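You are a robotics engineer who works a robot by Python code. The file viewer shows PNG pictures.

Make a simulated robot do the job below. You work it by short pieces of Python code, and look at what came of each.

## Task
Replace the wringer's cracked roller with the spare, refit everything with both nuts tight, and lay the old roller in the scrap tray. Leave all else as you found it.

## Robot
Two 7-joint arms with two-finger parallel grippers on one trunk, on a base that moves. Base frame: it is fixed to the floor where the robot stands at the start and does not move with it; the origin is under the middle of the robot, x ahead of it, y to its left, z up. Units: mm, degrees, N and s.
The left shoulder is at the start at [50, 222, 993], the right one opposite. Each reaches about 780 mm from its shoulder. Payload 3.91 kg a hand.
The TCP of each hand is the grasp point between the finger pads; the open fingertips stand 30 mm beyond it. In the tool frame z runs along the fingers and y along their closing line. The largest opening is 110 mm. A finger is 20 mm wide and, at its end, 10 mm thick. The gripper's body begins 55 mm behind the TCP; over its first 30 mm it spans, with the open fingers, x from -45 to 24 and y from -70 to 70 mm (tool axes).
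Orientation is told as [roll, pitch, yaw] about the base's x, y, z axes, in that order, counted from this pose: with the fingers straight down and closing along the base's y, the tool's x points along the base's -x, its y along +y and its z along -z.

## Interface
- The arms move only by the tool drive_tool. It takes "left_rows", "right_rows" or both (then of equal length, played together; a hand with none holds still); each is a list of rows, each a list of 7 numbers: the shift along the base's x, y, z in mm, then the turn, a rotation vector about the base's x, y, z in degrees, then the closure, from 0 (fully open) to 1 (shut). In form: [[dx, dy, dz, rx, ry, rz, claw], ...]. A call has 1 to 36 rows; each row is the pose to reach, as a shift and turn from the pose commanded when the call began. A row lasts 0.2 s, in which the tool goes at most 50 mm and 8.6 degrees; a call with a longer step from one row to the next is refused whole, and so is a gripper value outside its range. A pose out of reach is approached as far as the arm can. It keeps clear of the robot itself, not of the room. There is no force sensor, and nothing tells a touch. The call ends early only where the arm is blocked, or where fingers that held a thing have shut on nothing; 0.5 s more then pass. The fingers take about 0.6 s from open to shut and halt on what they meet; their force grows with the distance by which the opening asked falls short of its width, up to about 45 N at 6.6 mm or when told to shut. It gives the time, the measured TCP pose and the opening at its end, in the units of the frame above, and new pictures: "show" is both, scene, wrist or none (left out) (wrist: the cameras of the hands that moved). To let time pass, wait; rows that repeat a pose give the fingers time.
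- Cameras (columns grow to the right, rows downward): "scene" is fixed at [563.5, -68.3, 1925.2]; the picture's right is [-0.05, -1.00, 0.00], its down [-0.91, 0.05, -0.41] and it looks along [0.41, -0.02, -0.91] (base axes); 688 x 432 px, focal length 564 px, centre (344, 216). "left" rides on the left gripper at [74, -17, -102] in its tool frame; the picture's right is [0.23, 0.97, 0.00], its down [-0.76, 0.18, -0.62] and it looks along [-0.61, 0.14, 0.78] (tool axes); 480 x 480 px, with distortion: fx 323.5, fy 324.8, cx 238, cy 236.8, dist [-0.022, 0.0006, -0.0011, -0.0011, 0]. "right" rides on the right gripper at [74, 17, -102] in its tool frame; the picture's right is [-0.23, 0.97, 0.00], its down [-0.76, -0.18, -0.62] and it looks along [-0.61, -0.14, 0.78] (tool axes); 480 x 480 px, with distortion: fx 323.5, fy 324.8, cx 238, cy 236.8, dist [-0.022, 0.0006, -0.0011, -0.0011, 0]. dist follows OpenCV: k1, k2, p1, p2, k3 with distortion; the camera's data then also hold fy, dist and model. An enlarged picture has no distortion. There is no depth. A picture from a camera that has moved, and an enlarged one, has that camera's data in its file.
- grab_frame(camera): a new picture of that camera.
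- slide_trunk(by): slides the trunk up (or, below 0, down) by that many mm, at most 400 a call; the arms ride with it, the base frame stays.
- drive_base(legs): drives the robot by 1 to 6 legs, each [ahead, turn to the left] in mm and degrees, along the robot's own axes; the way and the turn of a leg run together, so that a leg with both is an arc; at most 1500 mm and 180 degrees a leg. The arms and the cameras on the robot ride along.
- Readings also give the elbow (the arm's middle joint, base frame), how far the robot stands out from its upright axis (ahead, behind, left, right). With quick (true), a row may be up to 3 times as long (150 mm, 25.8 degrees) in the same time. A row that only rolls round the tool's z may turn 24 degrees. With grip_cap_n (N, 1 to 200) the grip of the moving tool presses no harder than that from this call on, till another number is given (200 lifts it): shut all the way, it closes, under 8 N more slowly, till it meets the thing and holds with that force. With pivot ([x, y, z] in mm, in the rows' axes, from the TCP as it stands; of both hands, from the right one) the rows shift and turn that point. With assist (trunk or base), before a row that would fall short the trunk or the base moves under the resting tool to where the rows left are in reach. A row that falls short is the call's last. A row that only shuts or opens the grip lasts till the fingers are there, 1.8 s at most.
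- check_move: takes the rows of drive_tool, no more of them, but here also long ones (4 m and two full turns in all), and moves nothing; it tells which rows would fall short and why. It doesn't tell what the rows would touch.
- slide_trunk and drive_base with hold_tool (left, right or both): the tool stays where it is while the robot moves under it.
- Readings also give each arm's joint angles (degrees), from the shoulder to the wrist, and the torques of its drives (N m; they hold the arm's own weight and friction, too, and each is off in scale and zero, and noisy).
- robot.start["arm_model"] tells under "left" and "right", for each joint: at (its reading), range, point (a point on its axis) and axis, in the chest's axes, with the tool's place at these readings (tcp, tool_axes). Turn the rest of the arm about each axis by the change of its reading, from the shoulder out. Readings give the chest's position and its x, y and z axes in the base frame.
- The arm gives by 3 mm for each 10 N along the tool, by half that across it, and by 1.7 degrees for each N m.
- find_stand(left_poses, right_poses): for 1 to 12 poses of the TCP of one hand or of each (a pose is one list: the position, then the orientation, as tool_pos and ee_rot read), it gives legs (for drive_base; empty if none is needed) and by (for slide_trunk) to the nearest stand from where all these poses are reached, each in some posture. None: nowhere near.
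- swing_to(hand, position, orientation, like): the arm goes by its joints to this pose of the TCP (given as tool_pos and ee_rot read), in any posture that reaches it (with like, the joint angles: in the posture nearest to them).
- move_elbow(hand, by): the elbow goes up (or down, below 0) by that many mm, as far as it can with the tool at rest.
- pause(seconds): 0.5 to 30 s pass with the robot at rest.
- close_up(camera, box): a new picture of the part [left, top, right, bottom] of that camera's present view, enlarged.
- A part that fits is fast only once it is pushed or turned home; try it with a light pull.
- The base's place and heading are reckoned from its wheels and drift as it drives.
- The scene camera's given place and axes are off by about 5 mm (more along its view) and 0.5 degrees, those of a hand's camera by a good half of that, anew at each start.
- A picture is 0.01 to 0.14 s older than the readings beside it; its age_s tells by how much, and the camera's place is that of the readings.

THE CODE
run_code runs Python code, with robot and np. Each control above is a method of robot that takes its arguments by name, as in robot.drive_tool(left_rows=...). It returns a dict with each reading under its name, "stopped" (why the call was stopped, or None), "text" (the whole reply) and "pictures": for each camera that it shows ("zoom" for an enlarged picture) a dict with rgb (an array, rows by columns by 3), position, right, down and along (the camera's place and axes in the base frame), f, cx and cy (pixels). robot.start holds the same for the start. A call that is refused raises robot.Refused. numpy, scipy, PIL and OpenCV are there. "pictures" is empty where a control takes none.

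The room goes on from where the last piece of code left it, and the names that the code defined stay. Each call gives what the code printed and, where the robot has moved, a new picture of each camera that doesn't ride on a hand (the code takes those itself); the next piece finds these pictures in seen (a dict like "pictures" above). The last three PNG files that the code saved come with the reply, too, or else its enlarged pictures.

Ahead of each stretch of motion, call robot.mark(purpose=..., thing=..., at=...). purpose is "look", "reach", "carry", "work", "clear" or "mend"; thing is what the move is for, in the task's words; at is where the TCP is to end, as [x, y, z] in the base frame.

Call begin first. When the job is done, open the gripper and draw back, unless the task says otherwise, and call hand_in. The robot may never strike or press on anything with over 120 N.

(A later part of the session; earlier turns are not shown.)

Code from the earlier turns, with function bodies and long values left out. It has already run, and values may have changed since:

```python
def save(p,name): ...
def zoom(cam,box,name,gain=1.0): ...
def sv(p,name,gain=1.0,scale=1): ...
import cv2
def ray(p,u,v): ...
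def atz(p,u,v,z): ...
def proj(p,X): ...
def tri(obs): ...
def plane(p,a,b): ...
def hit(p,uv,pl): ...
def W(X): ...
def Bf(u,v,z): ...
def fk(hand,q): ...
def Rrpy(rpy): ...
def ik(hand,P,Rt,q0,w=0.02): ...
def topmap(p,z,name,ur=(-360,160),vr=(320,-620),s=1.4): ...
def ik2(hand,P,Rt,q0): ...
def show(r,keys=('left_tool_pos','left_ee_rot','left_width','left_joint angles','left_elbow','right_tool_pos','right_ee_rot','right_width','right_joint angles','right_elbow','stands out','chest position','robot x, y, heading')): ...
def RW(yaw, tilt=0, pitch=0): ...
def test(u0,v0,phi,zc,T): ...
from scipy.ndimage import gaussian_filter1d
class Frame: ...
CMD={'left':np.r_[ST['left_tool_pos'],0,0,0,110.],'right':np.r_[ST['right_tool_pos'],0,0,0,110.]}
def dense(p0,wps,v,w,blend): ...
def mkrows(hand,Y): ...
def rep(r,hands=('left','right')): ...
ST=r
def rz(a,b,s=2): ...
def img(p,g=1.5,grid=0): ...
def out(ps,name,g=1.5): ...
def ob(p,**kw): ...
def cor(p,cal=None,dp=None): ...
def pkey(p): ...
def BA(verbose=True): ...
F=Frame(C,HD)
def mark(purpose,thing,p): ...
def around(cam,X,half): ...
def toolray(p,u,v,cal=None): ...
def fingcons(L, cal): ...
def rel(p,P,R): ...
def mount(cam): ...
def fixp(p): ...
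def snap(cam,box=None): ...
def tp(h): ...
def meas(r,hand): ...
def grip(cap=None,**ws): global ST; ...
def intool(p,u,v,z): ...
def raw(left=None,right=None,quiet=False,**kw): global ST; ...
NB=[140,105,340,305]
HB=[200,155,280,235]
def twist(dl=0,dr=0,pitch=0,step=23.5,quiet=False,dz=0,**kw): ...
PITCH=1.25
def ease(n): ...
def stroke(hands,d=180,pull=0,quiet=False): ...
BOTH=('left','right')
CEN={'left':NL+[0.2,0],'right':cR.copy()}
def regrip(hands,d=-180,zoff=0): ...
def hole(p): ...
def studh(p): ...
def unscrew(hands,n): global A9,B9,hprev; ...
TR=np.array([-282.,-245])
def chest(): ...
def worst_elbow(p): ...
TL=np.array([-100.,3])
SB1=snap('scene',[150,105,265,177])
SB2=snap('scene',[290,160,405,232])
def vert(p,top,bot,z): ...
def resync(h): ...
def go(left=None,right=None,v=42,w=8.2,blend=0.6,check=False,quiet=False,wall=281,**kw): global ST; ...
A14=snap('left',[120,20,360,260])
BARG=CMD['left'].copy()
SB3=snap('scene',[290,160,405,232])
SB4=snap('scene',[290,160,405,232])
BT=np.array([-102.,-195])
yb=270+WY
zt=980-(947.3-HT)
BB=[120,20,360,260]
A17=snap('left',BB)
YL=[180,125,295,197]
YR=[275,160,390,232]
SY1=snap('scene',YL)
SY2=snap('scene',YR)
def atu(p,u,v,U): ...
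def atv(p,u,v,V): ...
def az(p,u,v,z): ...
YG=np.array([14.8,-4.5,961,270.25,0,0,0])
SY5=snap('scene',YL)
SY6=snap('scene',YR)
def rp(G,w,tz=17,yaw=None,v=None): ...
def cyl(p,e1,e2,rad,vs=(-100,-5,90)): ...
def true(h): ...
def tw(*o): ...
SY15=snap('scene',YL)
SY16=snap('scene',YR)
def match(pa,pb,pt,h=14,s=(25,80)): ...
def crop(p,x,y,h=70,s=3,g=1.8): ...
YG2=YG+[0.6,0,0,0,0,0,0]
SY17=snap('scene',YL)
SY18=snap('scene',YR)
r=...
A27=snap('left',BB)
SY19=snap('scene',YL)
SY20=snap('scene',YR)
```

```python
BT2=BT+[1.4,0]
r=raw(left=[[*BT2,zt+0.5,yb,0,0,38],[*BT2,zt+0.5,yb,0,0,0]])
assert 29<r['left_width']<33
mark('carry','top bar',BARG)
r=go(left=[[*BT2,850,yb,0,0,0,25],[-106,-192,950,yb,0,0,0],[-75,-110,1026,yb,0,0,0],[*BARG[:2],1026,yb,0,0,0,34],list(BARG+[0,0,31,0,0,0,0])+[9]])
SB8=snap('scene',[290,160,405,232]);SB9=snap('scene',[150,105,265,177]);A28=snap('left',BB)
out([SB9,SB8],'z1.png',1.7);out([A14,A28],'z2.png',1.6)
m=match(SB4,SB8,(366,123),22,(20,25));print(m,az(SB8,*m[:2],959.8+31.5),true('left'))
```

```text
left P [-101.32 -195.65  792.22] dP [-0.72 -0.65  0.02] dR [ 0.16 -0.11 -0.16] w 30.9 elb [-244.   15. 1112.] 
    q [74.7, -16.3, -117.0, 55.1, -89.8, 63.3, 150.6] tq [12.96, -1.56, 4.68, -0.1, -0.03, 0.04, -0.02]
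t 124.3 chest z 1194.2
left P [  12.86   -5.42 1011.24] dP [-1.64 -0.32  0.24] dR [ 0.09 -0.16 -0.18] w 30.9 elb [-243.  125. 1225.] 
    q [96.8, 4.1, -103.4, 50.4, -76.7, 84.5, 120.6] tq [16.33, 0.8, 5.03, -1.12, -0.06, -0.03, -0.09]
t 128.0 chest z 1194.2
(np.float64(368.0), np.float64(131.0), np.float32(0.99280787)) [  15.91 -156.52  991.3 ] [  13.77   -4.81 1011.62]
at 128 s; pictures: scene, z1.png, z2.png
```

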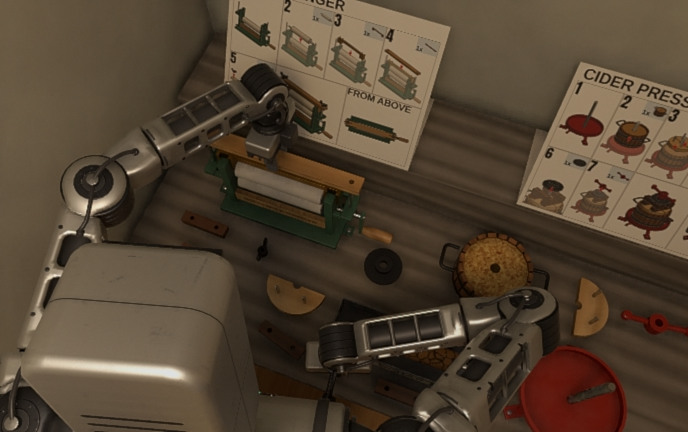

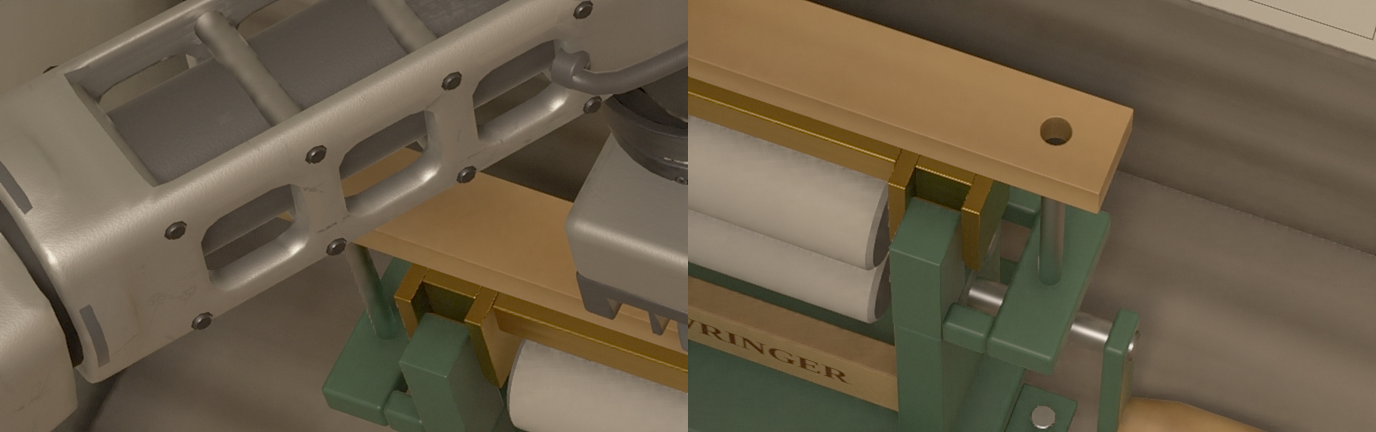

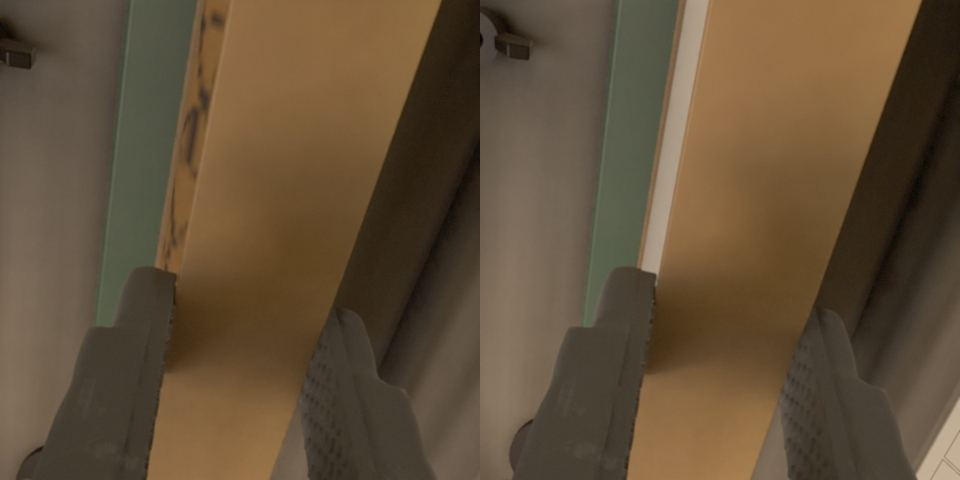

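```python
def prof(p,v0,v1,z,ur):
    us=np.arange(ur[0],ur[1],0.05);vs=np.linspace(v0,v1,25);U,V=np.meshgrid(us,vs)
    uv=proj(cor(p),F.B(np.c_[U.ravel(),V.ravel(),np.full(U.size,z)])).reshape(*U.shape,2).astype(np.float32)
    g=cv2.remap(np.asarray(p['rgb'])[...,0].astype(np.float32),uv[...,0],uv[...,1],cv2.INTER_LINEAR).mean(0)
    d=gaussian_filter1d(g,5,order=1);return round(float(us[np.argmin(d)]),2)
zz=959.8+32.2
print('seated back edge L,R',prof(SB1,95,115,959.8,(26,36)),prof(SB2,-170,-150,959.8,(26,36)),prof(SB3,-170,-150,959.8,(26,36)))
print('now    back edge L,R',prof(SB9,85,100,zz,(26,36)),prof(SB8,-170,-150,zz,(26,36)),prof(SB8,-70,-50,zz,(26,36)))
print('hole now',az(SB8,*m[:2],zz),'seated',az(SB2,367,178,959.8),az(SB1,344,221,959.8))
for z in(972.3,973.3):print('studs',az(SB2,368,158,z),az(SB1,337,200,z))
out([crop(SB1,342,212,35,6),crop(SB2,367,172,35,6),crop(SB3,367,172,35,6)],'z1.png')
```

```text
seated back edge L,R 29.65 32.1 31.25
now    back edge L,R 29.85 31.55 30.85
hole now [  15.55 -156.64  992.  ] seated [  15.95 -156.92  959.8 ] [ 12.91 147.42 959.8 ]
studs [  16.55 -156.73  972.3 ] [ 13.21 147.22 972.3 ]
studs [  16.05 -156.9   973.3 ] [ 12.71 146.73 973.3 ]
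at 128 s; pictures: z1.png
```

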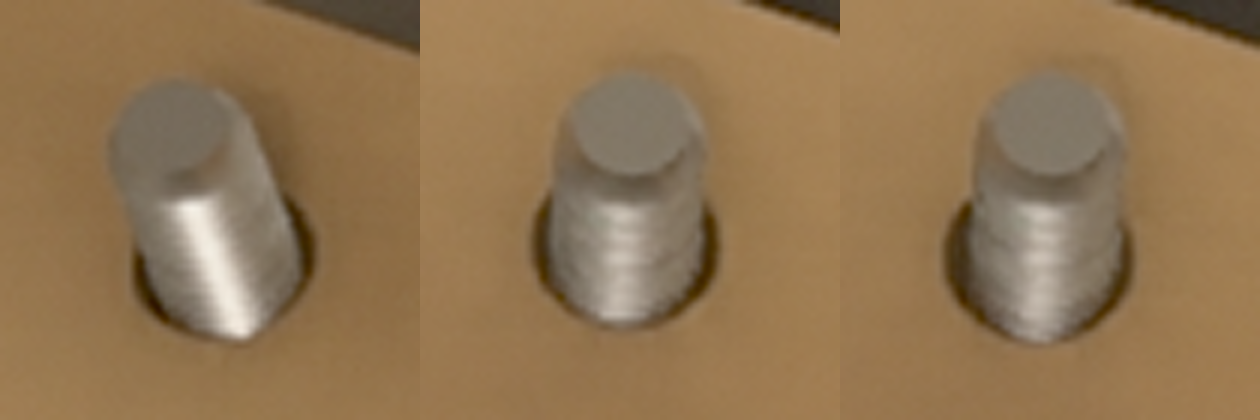

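```python
BG2=BARG+[0.3,-0.3,0,0,0,0,0]
r=raw(left=[BG2+[0,0,z,0,0,0,0] for z in(29,26,22,18)])
SB10=snap('scene',[290,160,405,232]);m=match(SB8,SB10,(438,115),14,(20,35));print(m,az(SB8,438,115,zz),az(SB10,*m[:2],zz-13))
out([SB10,snap('left',BB)],'z2.png',1.7)
assert r['left_joint torques'][0]>14.5 and np.linalg.norm((az(SB8,438,115,zz)-az(SB10,*m[:2],zz-13))[:2])<1.5
r=raw(left=[BG2+[0,0,z,0,0,0,0] for z in(14,8,3,0,-1.5)])
SB11=snap('scene',[290,160,405,232]);SB12=snap('scene',[150,105,265,177]);out([SB12,SB11],'z1.png',1.7)
print(prof(SB12,85,100,959.8,(26,36)),prof(SB11,-170,-150,959.8,(26,36)))
```

```text
left P [ 13.18  -6.37 997.24] dP [-1.62 -0.97 -0.76] dR [ 0.17 -0.19 -0.1 ] w 30.9 elb [-240.  125. 1216.] 
    q [95.4, 4.0, -103.9, 50.6, -77.4, 83.1, 120.9] tq [16.62, 0.64, 5.04, -1.48, -0.11, -0.04, -0.06]
t 129.1 chest z 1194.2
(np.float64(437.6), np.float64(137.2), np.float32(0.99551415)) [  28.75 -175.03  992.  ] [  28.06 -175.72  979.  ]
left P [ 13.83  -6.98 977.91] dP [-0.97 -1.58 -0.59] dR [ 0.16 -0.07 -0.14] w 30.9 elb [-241.  122. 1206.] 
    q [93.6, 3.8, -104.5, 50.2, -78.2, 81.3, 120.9] tq [16.07, 0.19, 4.97, -1.87, -0.06, 0.14, -0.09]
t 130.6 chest z 1194.2
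28.95 31.1
at 131 s; pictures: scene, z2.png, z1.png
```

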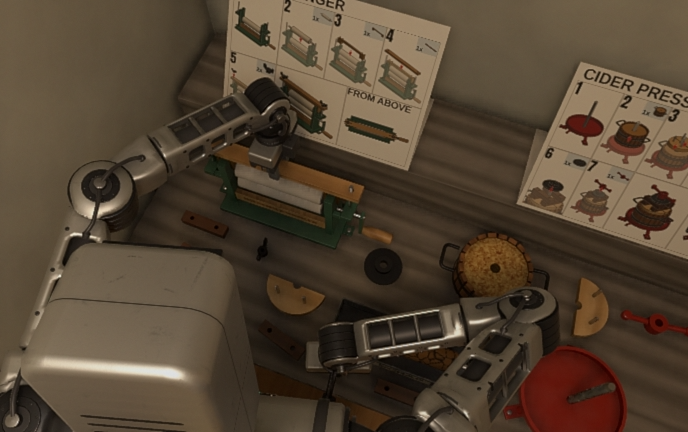

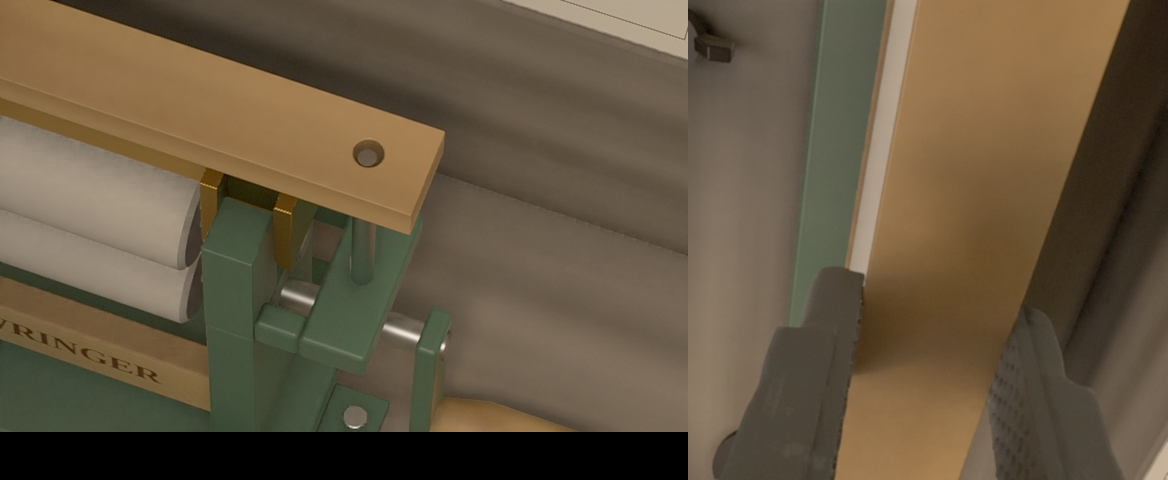

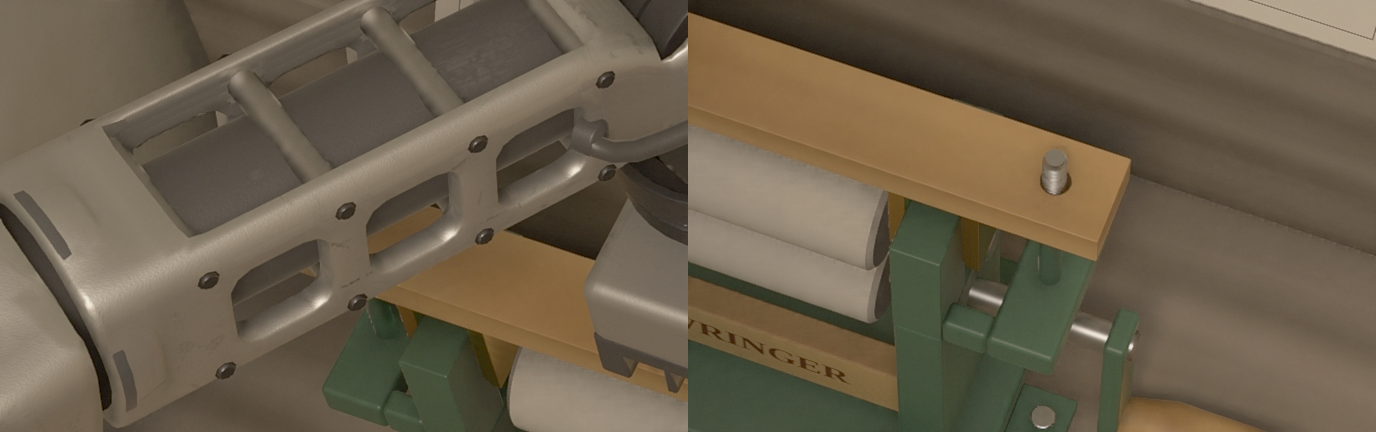

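```python
mark('clear','top bar',BG2+[0,0,40,0,0,0,0])
r=raw(left=[BG2+[0,0,-1.5,0,0,0,w] for w in(36,50)],quiet=True)
mark('reach','wringer nuts',[*TL,796.5])
TL2=TL+[-0.6,0]
r=go(left=[[*BG2[:2],1018,yb,0,0,54,22],[-96,-20,1008,270,0,0,62],[-101,-14,900,270,0,0,68],[*TL2,835,270,0,0,68],[*TL2,796.6,270,0,0,68,18]],
     right=[[*TR,796.2,20,0,0,68]])
A29=snap('left',HB);B17=snap('right',HB);hl=hole(A29);hr=hole(B17);print(hl,hr,intool(A29,*hl[:2],19.4),intool(B17,*hr[:2],19))
out([snap('left',NB),snap('right',NB)],'z1.png',1.9)
SB13=snap('scene',[290,160,405,232]);SB14=snap('scene',[150,105,265,177]);out([SB14,SB13],'z2.png',1.7)
```

```text
left P [-99.47   2.03 796.94] dP [ 1.13 -0.97  0.34] dR [ 0.09 -0.19 -0.03] w 67.3 elb [-268.  182. 1130.] 
    q [79.7, 16.1, -116.4, 78.0, -94.8, 59.5, 141.3] tq [13.78, 0.05, 5.38, 0.27, -0.17, -0.04, 0.03]
right P [-283.74 -244.74  797.8 ] dP [-1.74  0.26  1.6 ] dR [ 0.09 -0.22 -0.09] w 67.5 elb [-171. -491. 1074.] 
    q [62.8, 38.8, -115.3, 130.0, -135.3, 75.0, -83.1] tq [6.41, 1.31, 3.91, 2.88, 0.04, 0.11, 0.17]
t 134.5 chest z 1194.3
(226, 246, 59) (228, 256, 57) [-0.38 -1.01 19.4 ] [-0.78  0.57 19.  ]
at 135 s; pictures: scene, z1.png, z2.png
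```

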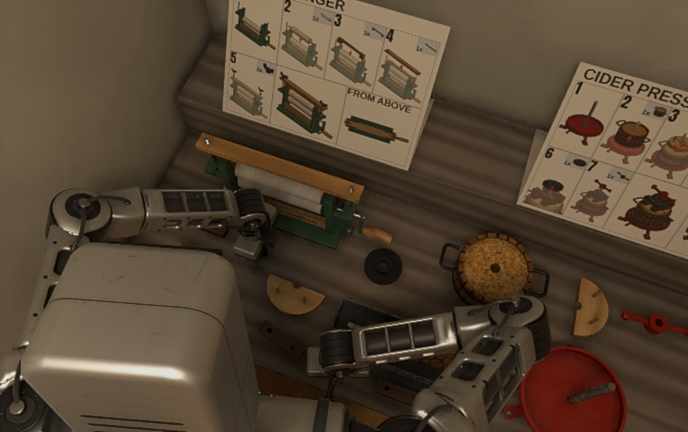

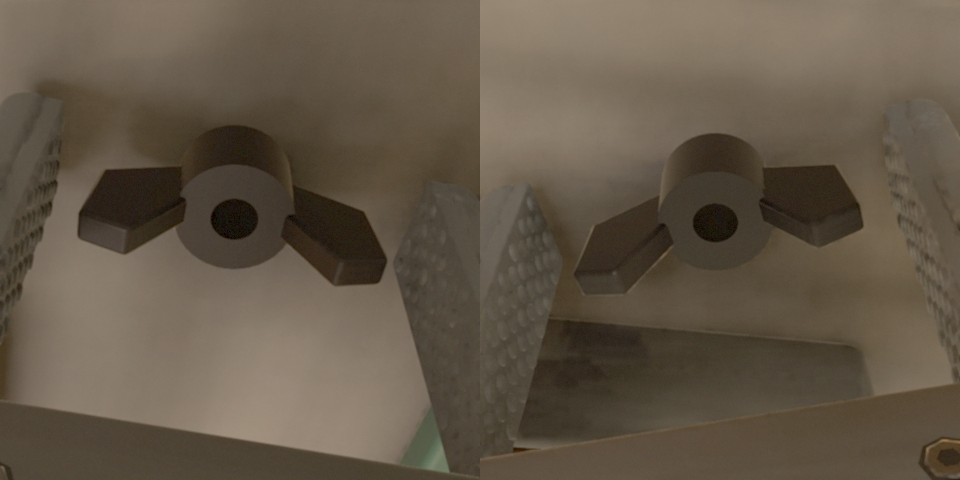

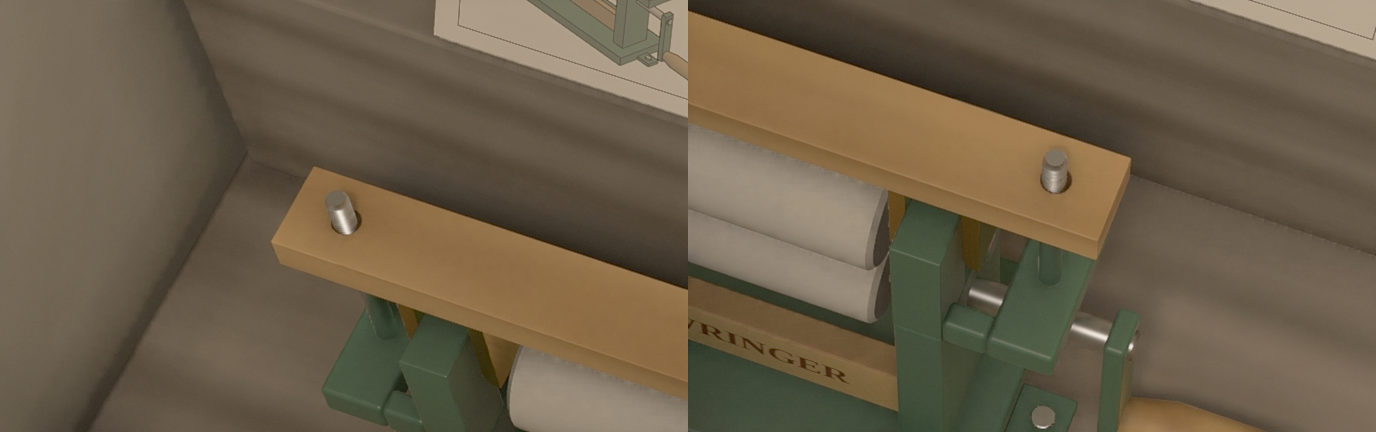

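```python
TL3=TL2+[-1,0];TR3=TR+[0.6,0.8]
r=raw(left=[[*TL3,796.6,270,0,0,60],[*TL3,796.6,270,0,0,0]],right=[[*TR3,796.2,20,0,0,60],[*TR3,796.2,20,0,0,0]])
assert all(50<r[h+'_width']<54 for h in BOTH)
mark('carry','wringer nuts',[*CEN['left'],1002])
r=go(left=[[*TL3,825,270,0,0,0,22],[-101,-12,890,270,0,0,0],[-98,-18,1005,272,0,0,0],[-25,45,1043,292,0,0,0],[*CEN['left'],1043,330,0,0,0,36]],
     right=[[*TR3,825,20,0,0,0,22],[-262,-242,880,20,0,0,0],[-130,-225,1020,38,0,0,0],[*CEN['right'],1043,50,0,0,0,36]])
HB2=[180,105,300,225]
A30=snap('left',HB2);B18=snap('right',HB2);out([A30,B18],'z1.png',1.9)
A31=snap('left',HB);B19=snap('right',HB);hl=hole(A31);hr=hole(B19);print(hl,hr);out([A31,B19],'z2.png',2.2)
```

```text
left P [-99.8    3.02 795.33] dP [ 1.8   0.02 -1.27] dR [ 0.17 -0.16  0.04] w 52.3 elb [-272.  182. 1135.] 
    q [79.7, 16.3, -116.5, 78.3, -95.0, 59.4, 141.5] tq [13.75, -0.88, 5.47, -0.11, -0.06, 0.01, -0.01]
right P [-279.98 -243.7   797.63] dP [1.42 0.5  1.43] dR [-0.03 -0.18 -0.07] w 52.7 elb [-169. -498. 1075.] 
    q [62.9, 38.8, -115.2, 129.8, -135.1, 74.8, -83.3] tq [6.86, 1.72, 4.17, 2.98, 0.03, 0.03, 0.09]
t 135.5 chest z 1194.3
left P [  15.13  146.98 1043.6 ] dP [ 0.83 -0.32  0.6 ] dR [ 0.08 -0.1   0.01] w 52.3 elb [-272.  188. 1239.] 
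    q [100.5, 17.5, -106.9, 45.7, -73.4, 87.4, 161.9] tq [17.27, -0.75, 4.46, -1.51, -0.03, 0.1, 0.02]
right P [  15.27 -155.24 1042.78] dP [ 0.07  1.76 -0.22] dR [0.14 0.03 0.28] w 52.7 elb [-122. -408. 1216.] 
    q [94.6, 23.3, -89.9, 74.1, -86.4, 92.9, -165.1] tq [14.25, 1.32, 6.37, -0.22, -0.03, -0.03, 0.16]
t 139.0 chest z 1191.9
(236, 253, 60) (223, 251, 57)
at 139 s; pictures: scene, z1.png, z2.png
```

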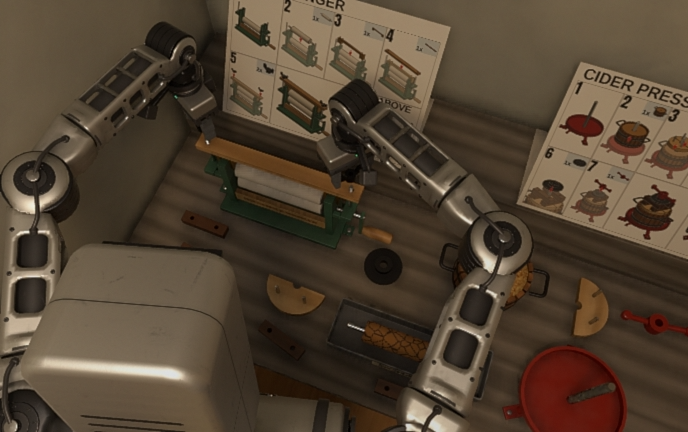

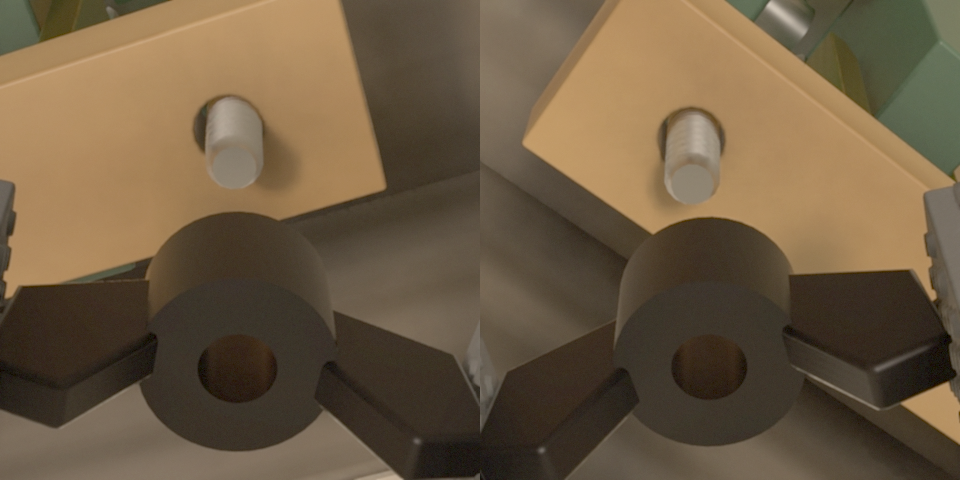

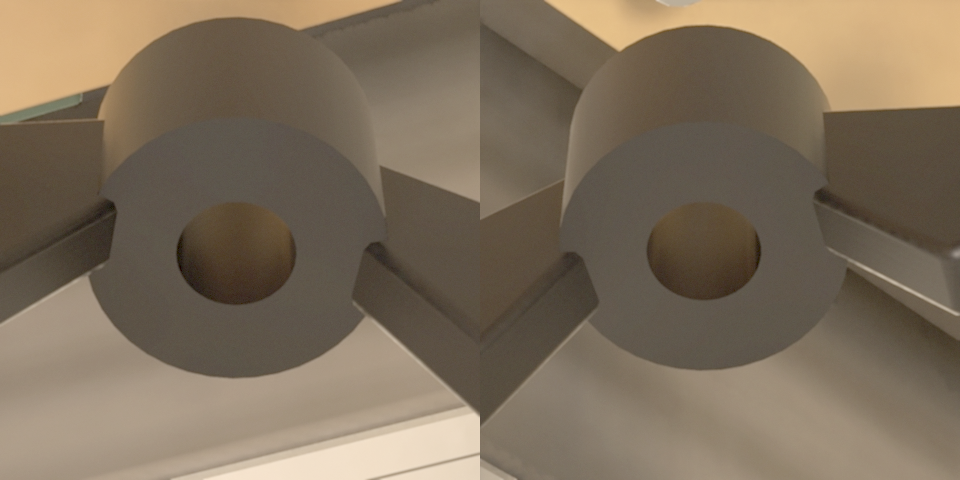

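```python
OFF={}
for h,ps,uv,pn,hh,zn in(('left',A30,(234,167),A31,hl,19.4),('right',B18,(212,184),B19,hr,19.0)):
    n=intool(pn,*hh[:2],zn)
    for z in(67.8,69.8,68.8):
        s=intool(ps,*uv,z);d=RW(*CMD[h][3:6])@np.r_[(s-n)[:2],0];print(h,'nut',n,'stud',s,'move',d)
    OFF[h]=d[:2];print(true(h))
```

```text
left nut [-0.78 -0.17 19.4 ] stud [ 1.34 -1.13 67.8 ] move [-2.32  0.22  0.  ]
left nut [-0.78 -0.17 19.4 ] stud [ 0.51 -0.94 69.8 ] move [-1.51 -0.02  0.  ]
left nut [-0.78 -0.17 19.4 ] stud [ 0.93 -1.04 68.8 ] move [-1.92  0.1   0.  ]
[  15.18  147.47 1043.15]
right nut [-0.28  0.29 19.  ] stud [ 0.5  -2.04 67.8 ] move [ 1.29 -2.1   0.  ]
right nut [-0.28  0.29 19.  ] stud [-0.35 -2.26 69.8 ] move [ 2.   -1.59  0.  ]
right nut [-0.28  0.29 19.  ] stud [ 0.07 -2.15 68.8 ] move [ 1.65 -1.85  0.  ]
[  15.41 -155.18 1042.29]
at 139 s; pictures: none, as the robot has not moved
```

```python
PL=CEN['left']+[-1.6,0.05];PR=CEN['right']+[1.3,-1.7]
zs=[1039,1031,1022,1015,1011,1008,1005];ks=[.3,.7,1,1,1,1,1]
r=raw(left=[[*(CEN['left']+(PL-CEN['left'])*k),z,330,0,0,0] for z,k in zip(zs,ks)],right=[[*(CEN['right']+(PR-CEN['right'])*k),z,50,0,0,0] for z,k in zip(zs,ks)])
A9=snap('left',HB);B9=snap('right',HB);print(studh(A9),studh(B9));out([A9,B9],'z1.png',2.2)
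```

```text
left P [  12.1   146.91 1009.79] dP [-0.6  -0.44  4.79] dR [ 0.22 -0.22 -0.09] w 52.3 elb [-273.  195. 1225.] 
    q [97.5, 18.3, -107.6, 47.9, -74.7, 83.5, 163.2] tq [11.83, -0.36, 2.86, -0.95, 0.02, -0.21, -0.02]
right P [  15.8  -158.06 1005.53] dP [-0.7   0.64  0.53] dR [0.14 0.08 0.11] w 52.7 elb [-120. -410. 1200.] 
    q [91.7, 23.7, -92.5, 74.3, -87.9, 88.6, -165.4] tq [14.04, 0.78, 6.35, -1.07, -0.2, 0.0, 0.07]
t 141.3 chest z 1193.9
(3, 236, 253) (11, 223, 251)
at 141 s; pictures: scene, z1.png
```

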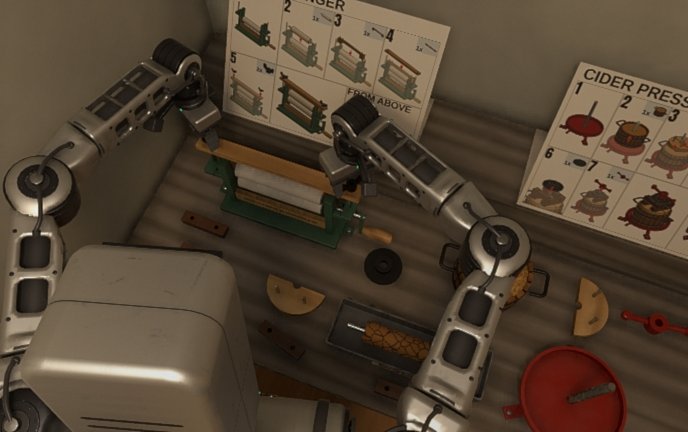

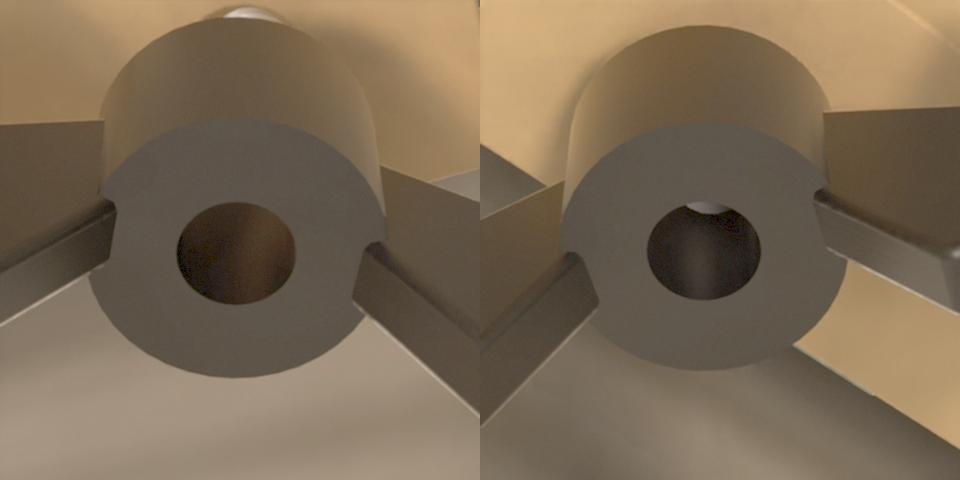

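```python
A32=snap('left',[170,100,330,260]);out([A30,A32],'z1.png',1.9)
```

```text
at 141 s; pictures: z1.png
```

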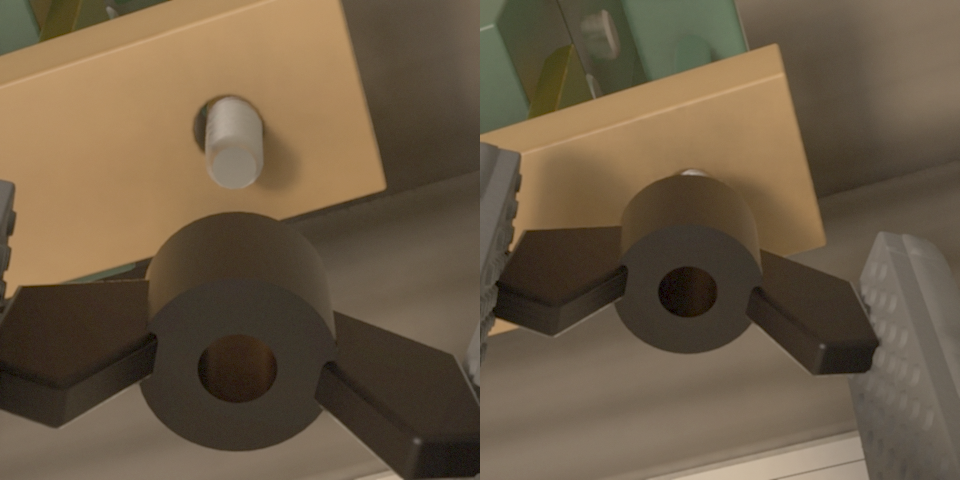

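```python
n=intool(A9,236,253,19.4);zc=true('left')[2];print(true('left'),n)
s0=intool(A30,234,167,68.8);c0=intool(A30,386,188,83.35);f0=intool(A30,233,97,83.35)
for z in(zc-959.8-.7,zc-959.8+.7,zc-959.8):
    c1=intool(A32,346,245,z);f1=intool(A32,212,170,z);f2=intool(A9,246,8,z)
    print('corner',(c1-c0+s0-n)[:2],'foot',(f1-f0+s0-n)[:2],(f2-f0+s0-n)[:2],'foot abs',f0,f2)
d=RW(330)@np.r_[(c1-c0+s0-n)[:2],0];print(d)
```

```text
[  12.4   146.44 1009.95] [-0.78 -0.17 19.4 ]
corner [0.84 1.13] foot [0.85 0.72] [0.92 0.79] foot abs [ 5.15 -2.22 83.35] [ 4.37 -0.56 49.45]
corner [0.14 1.53] foot [0.23 0.87] [0.29 0.95] foot abs [ 5.15 -2.22 83.35] [ 3.74 -0.41 50.85]
corner [0.49 1.33] foot [0.54 0.8 ] [0.61 0.87] foot abs [ 5.15 -2.22 83.35] [ 4.05 -0.48 50.15]
[0.24 1.4  0.  ]
at 141 s; pictures: none, as the robot has not moved
```

```python
mark('mend','left nut',[*PL,1005])
PL2=PL+[0.4,1.4]
r=raw(left=[[*(PL+[.1,.3]),1009.5,330,0,0,0],[*PL2,1010,330,0,0,0],[*PL2,1008.5,330,0,0,0],[*PL2,1005,330,0,0,0]])
A9=snap('left',HB);print(studh(A9));A33=snap('left',[170,100,330,260]);out([A9,A33],'z1.png',2.2)
```

```text
left P [  13.05  146.8  1005.02] dP [-0.05 -1.95  0.02] dR [ 0.08 -0.04 -0.07] w 52.3 elb [-268.  195. 1223.] 
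    q [97.0, 18.4, -107.6, 47.6, -74.7, 83.3, 162.9] tq [16.72, 0.25, 4.48, -1.29, -0.15, -0.06, 0.01]
t 142.3 chest z 1194.6
(13, 236, 253)
at 142 s; pictures: scene, z1.png
```

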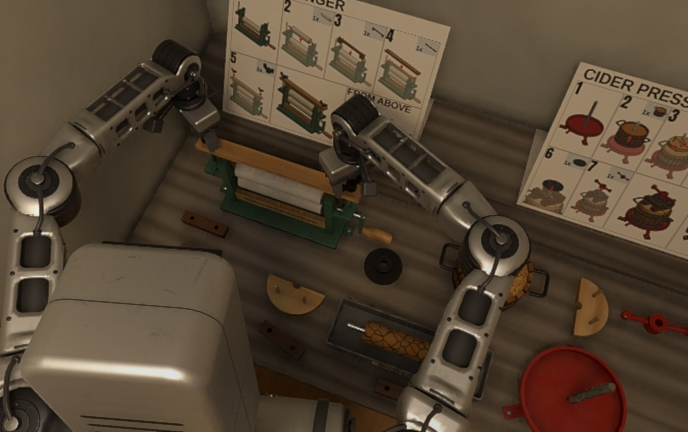

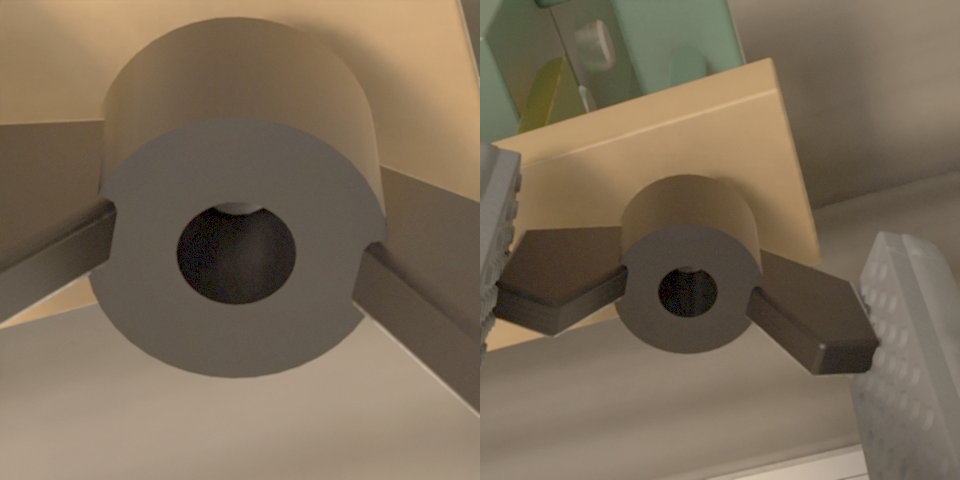

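```python
CEN={'left':np.array([13.7,147.8]),'right':np.array([15.8,-157.6])}
mark('work','wringer nuts',[*CEN['left'],997])
r=raw(left=[[*PL2,z,330,0,0,0] for z in(1002.5,1000)],right=[[*PR,z,50,0,0,0] for z in(1002.5,1000)])
A9=snap('left',HB);B9=snap('right',HB);print(studh(A9),studh(B9));out([A9,B9],'z1.png',2.2)
ang=np.cumsum([6,12,18,22,22,22,18])
P0={h:CMD[h].copy() for h in BOTH}
r=raw(**{h:[P0[h]+np.r_[(CEN[h]-P0[h][:2])*a/ang[-1],-PITCH*a/360,-a,0,0,0] for a in ang] for h in BOTH})
A9=snap('left',HB);B9=snap('right',HB);print(studh(A9),studh(B9));out([A9,B9],'z2.png',2.2)
assert all(abs(r[h+'_joint torques'][6])<0.35 for h in BOTH)
r=twist(-205,-205,pitch=PITCH)
A9=snap('left',HB);B9=snap('right',HB);print(studh(A9),studh(B9));out([A9,B9],'z3.png',2.2)
```

```text
left P [  12.31  146.35 1002.73] dP [-0.79 -2.4   2.73] dR [ 0.2  -0.24 -0.04] w 52.3 elb [-269.  192. 1223.] 
    q [96.7, 18.3, -107.7, 47.5, -74.9, 82.8, 162.9] tq [14.81, 0.42, 3.68, -0.88, 0.09, 0.27, 0.04]
right P [  14.77 -157.49 1003.38] dP [-1.73  1.21  3.38] dR [0.04 0.24 0.4 ] w 52.7 elb [-124. -408. 1200.] 
    q [91.4, 23.6, -92.6, 74.3, -88.0, 88.4, -165.5] tq [12.65, 1.45, 5.02, -1.11, -0.9, -0.52, 0.11]
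t 143.1 chest z 1194.3
(31, 236, 253) (31, 223, 250)
left P [  14.59  149.1  1002.85] dP [0.89 1.3  3.27] dR [-0.13 -0.48  0.13] w 52.3 elb [-271.  193. 1210.] 
    q [94.3, 18.7, -101.4, 47.0, -80.1, 85.1, 43.3] tq [13.52, -0.28, 3.99, -0.44, 0.56, 1.38, -0.12]
right P [  16.04 -156.5  1002.96] dP [0.24 1.1  3.38] dR [ 0.04 -0.05  0.39] w 52.7 elb [-123. -409. 1203.] 
    q [92.4, 23.2, -94.1, 74.2, -87.1, 87.6, -45.3] tq [12.61, 1.93, 4.4, -1.99, -0.93, -0.04, 0.15]
t 145.0 chest z 1193.2
(33, 235, 254) (33, 223, 250)
left P [  13.59  147.39 1001.06] dP [-0.11 -0.41  2.19] dR [0.29 0.04 0.05] w 52.3 elb [-270.  196. 1201.] 
    q [91.7, 18.9, -95.8, 47.0, -85.4, 87.5, -161.3] tq [13.91, -0.36, 4.08, -0.16, -0.07, -0.42, -0.08]
right P [  15.94 -157.66 1002.4 ] dP [ 0.14 -0.06  3.53] dR [0.09 0.03 0.16] w 52.7 elb [-122. -409. 1211.] 
    q [93.1, 23.5, -96.0, 74.2, -85.9, 86.2, 159.5] tq [11.58, 0.1, 5.69, -0.09, 0.17, -0.5, 0.2]
t 147.3 chest z 1195.2
(39, 236, 253) (37, 223, 250)
at 147 s; pictures: scene, z1.png, z2.png, z3.png
```

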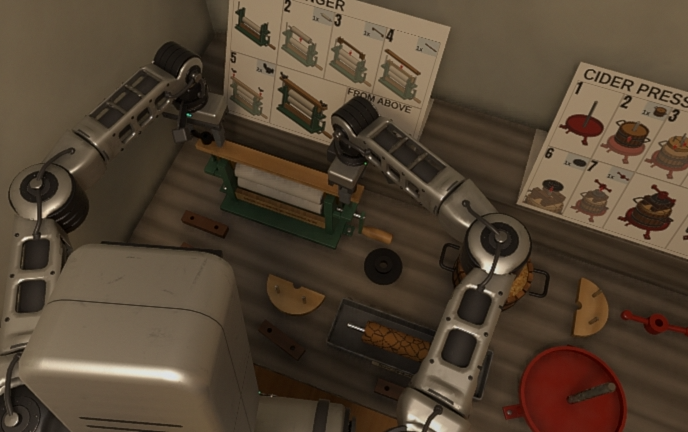

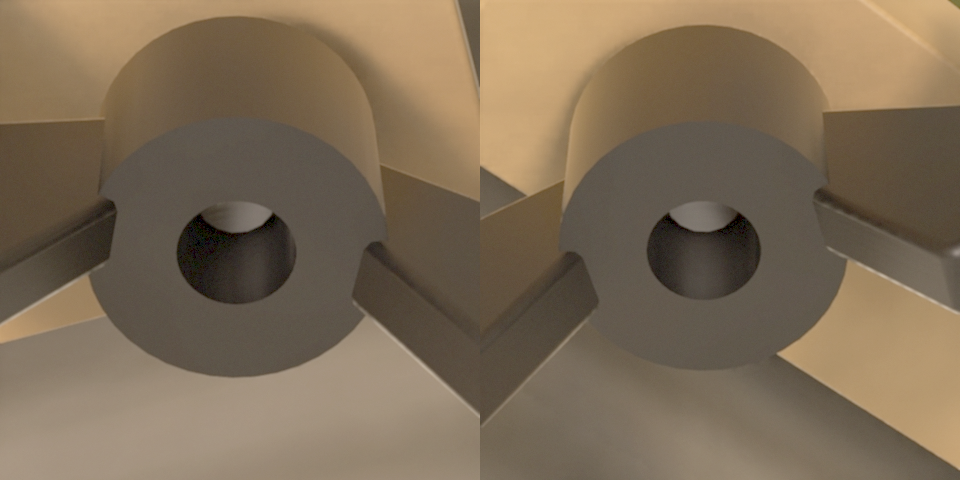

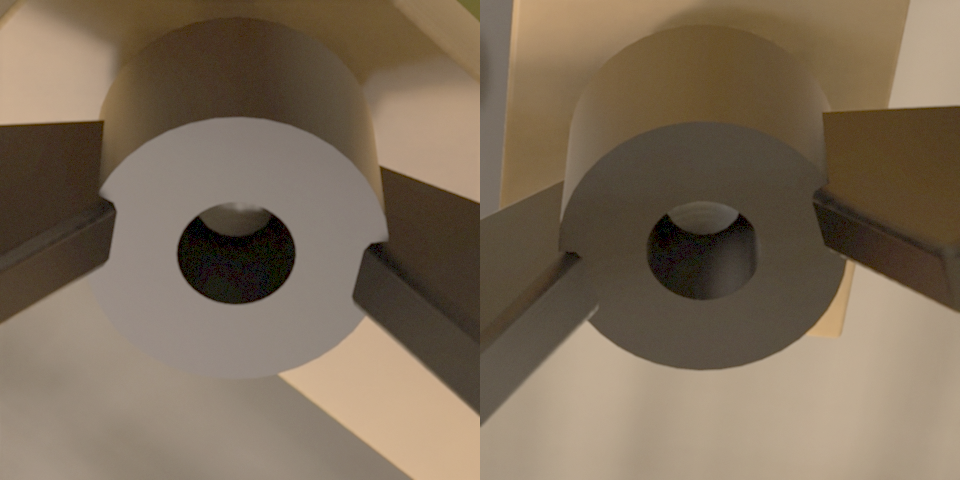

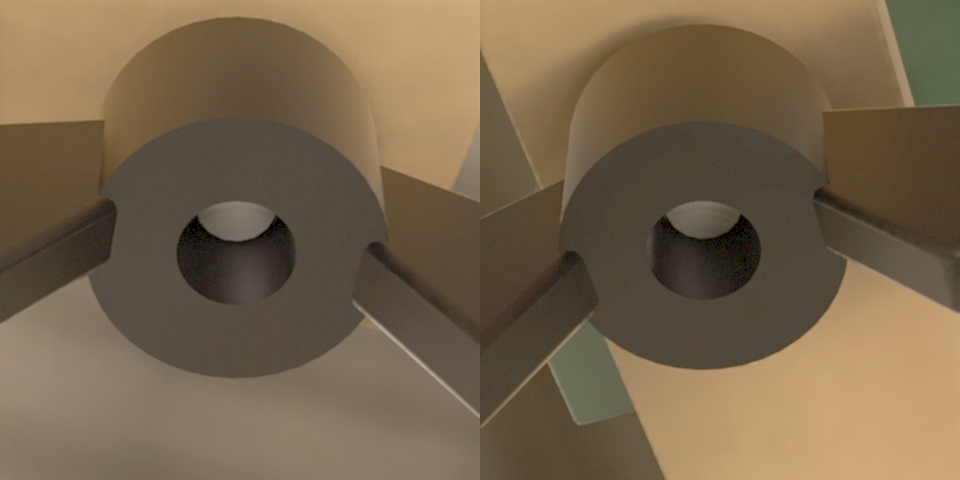

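```python
TURN={'left':1115,'right':1115}
for i in range(5):
    r=regrip(BOTH,d=180)
    assert all(50<r[h+'_width']<54 for h in BOTH) and not r['stopped']
    r=stroke(BOTH,d=-180,pull=2.0 if i==0 else 0)
    A9=snap('left',HB);B9=snap('right',HB);hn={'left':studh(A9),'right':studh(B9)};print(TURN,hn)
    if r['stopped'] or any(abs(r[h+'_joint torques'][6])>0.35 for h in BOTH) or min(hn[h][0] for h in BOTH)<36: break
out([A9,B9],'z1.png',2.2)
```

```text
left P [ 15.84 146.35 999.18] dP [ 2.14 -1.45 -3.07] dR [-0.04 -0.08 -0.06] w 52.6 elb [-272.  197. 1203.] 
    q [92.1, 19.1, -96.2, 47.4, -84.8, 87.2, -161.4] tq [17.72, 1.53, 5.15, -0.99, -0.16, 0.63, -0.1]
right P [  15.84 -156.96  999.79] dP [ 0.04  0.64 -2.45] dR [ 0.3   0.22 -0.19] w 52.4 elb [-122. -411. 1211.] 
    q [94.1, 23.5, -97.3, 74.7, -84.7, 85.2, 160.0] tq [15.8, 1.24, 7.09, -0.84, -0.06, 0.38, 0.14]
t 153.1 chest z 1193.9
{'left': 935, 'right': 935} {'left': (46, 242, 233), 'right': (43, 218, 242)}
left P [ 14.91 147.24 999.83] dP [ 1.21 -0.56  0.21] dR [ 0.16 -0.05 -0.1 ] w 52.5 elb [-272.  199. 1204.] 
    q [92.3, 18.9, -97.3, 47.2, -84.1, 86.7, -161.5] tq [16.67, 1.0, 4.35, -1.79, -0.43, 0.19, -0.1]
right P [  16.48 -155.88 1000.37] dP [0.68 1.72 0.75] dR [0.31 0.04 0.1 ] w 52.4 elb [-126. -409. 1213.] 
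    q [94.1, 23.2, -97.7, 74.3, -84.6, 84.9, 159.7] tq [13.73, 1.63, 5.48, -0.87, 0.19, 1.18, 0.18]
t 159.8 chest z 1194.7
{'left': 755, 'right': 755} {'left': (48, 241, 237), 'right': (47, 215, 230)}
left P [ 14.65 147.34 999.29] dP [ 0.95 -0.46  0.29] dR [-0.03 -0.16 -0.33] w 52.2 elb [-270.  196. 1203.] 
    q [91.9, 19.0, -96.0, 47.1, -85.0, 87.1, -161.7] tq [14.32, 0.32, 3.96, -0.17, 0.05, 0.56, -0.06]
right P [  16.52 -155.93 1000.09] dP [0.72 1.67 1.1 ] dR [ 0.22 -0.02  0.12] w 52.4 elb [-124. -412. 1216.] 
    q [94.2, 23.3, -97.9, 74.4, -84.5, 84.8, 159.7] tq [13.62, 1.75, 5.11, -0.52, 0.09, 0.89, 0.2]
t 165.5 chest z 1194.1
{'left': 575, 'right': 575} {'left': (53, 242, 228), 'right': (51, 215, 228)}
left P [ 15.41 147.4  998.65] dP [ 1.71 -0.4   0.28] dR [-0.02  0.12  0.07] w 52.5 elb [-271.  192. 1204.] 
    q [93.0, 18.7, -98.5, 46.8, -82.8, 86.6, -161.6] tq [16.0, -0.28, 4.98, -1.4, -0.25, -0.07, -0.08]
right P [  15.65 -155.44  999.24] dP [-0.15  2.16  0.86] dR [ 0.27  0.03 -0.02] w 52.5 elb [-122. -409. 1211.] 
    q [94.2, 23.3, -97.7, 74.3, -84.5, 85.1, 159.7] tq [13.76, 1.05, 5.85, -0.27, 0.28, 0.49, 0.17]
t 171.2 chest z 1192.0
{'left': 395, 'right': 395} {'left': (57, 240, 238), 'right': (56, 216, 235)}
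left P [ 13.93 147.81 997.28] dP [ 0.23  0.01 -0.47] dR [0.19 0.08 0.12] w 52.3 elb [-271.  196. 1202.] 
    q [92.6, 18.9, -97.7, 47.3, -83.8, 86.7, -161.2] tq [15.71, -0.39, 4.17, -0.83, 0.06, 0.48, -0.06]
right P [  15.93 -154.83  997.29] dP [ 0.13  2.77 -0.46] dR [ 0.12 -0.08  0.06] w 52.3 elb [-122. -407. 1212.] 
    q [94.5, 23.2, -98.4, 74.4, -84.1, 84.6, 159.9] tq [14.3, 1.3, 6.43, -0.94, 0.3, 0.59, 0.21]
t 177.0 chest z 1191.5
{'left': 215, 'right': 215} {'left': (62, 240, 237), 'right': (60, 217, 236)}
at 177 s; pictures: scene, z1.png
```

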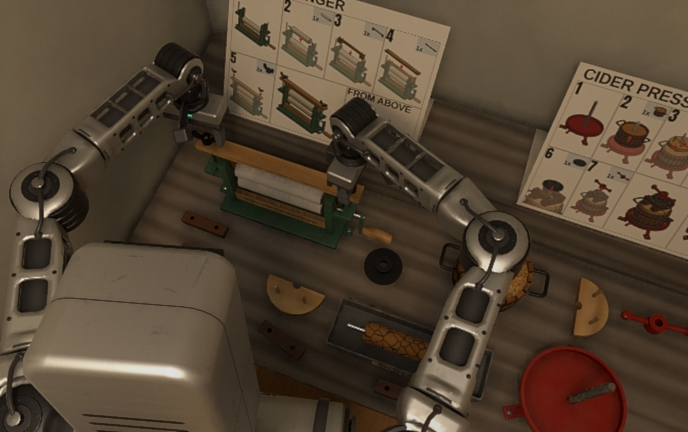

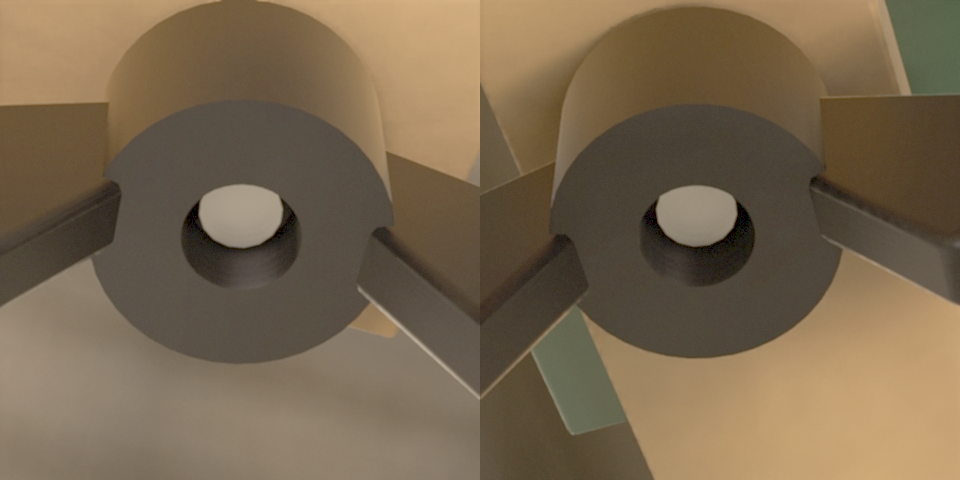

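```python
r=regrip(BOTH,d=180);assert all(50<r[h+'_width']<54 for h in BOTH)
T0={'left':-0.02,'right':0.11};SG_={'left':-1,'right':1}
def tq(h): return SG_[h]*(ST[h+'_joint torques'][6]-T0[h])
def turn(hands,angs):
    r=raw(**{h:[CMD[h]+[0,0,-PITCH*a/360,-a,0,0,0] for a in angs] for h in hands},quiet=True)
    for h in hands: TURN[h]-=angs[-1]
    print({h:(int(TURN[h]),'yaw %.0f'%CMD[h][3],'tq %.2f'%tq(h),'lag %.1f'%tp(h)[1][2],r[h+'_width']) for h in hands});return r
r=turn(BOTH,[15,38,61,84,107,126,140])
for k in range(2):
    hs=[h for h in BOTH if tq(h)<0.3]
    if hs: r=turn(hs,[10,20])
A9=snap('left',HB);B9=snap('right',HB);print(studh(A9),studh(B9));out([A9,B9],'z1.png',2.2)
```

```text
{'left': (75, 'yaw 45', 'tq 0.01', 'lag -0.3', 52.5), 'right': (75, 'yaw -235', 'tq 0.08', 'lag 0.1', 52.3)}
{'left': (55, 'yaw 25', 'tq 0.10', 'lag -0.0', 52.5), 'right': (55, 'yaw -255', 'tq 0.06', 'lag -0.1', 52.3)}
{'left': (35, 'yaw 5', 'tq 0.03', 'lag -0.2', 52.5), 'right': (35, 'yaw -275', 'tq 0.06', 'lag 0.5', 52.3)}
(67, 241, 229) (64, 218, 237)
at 184 s; pictures: scene, z1.png
```

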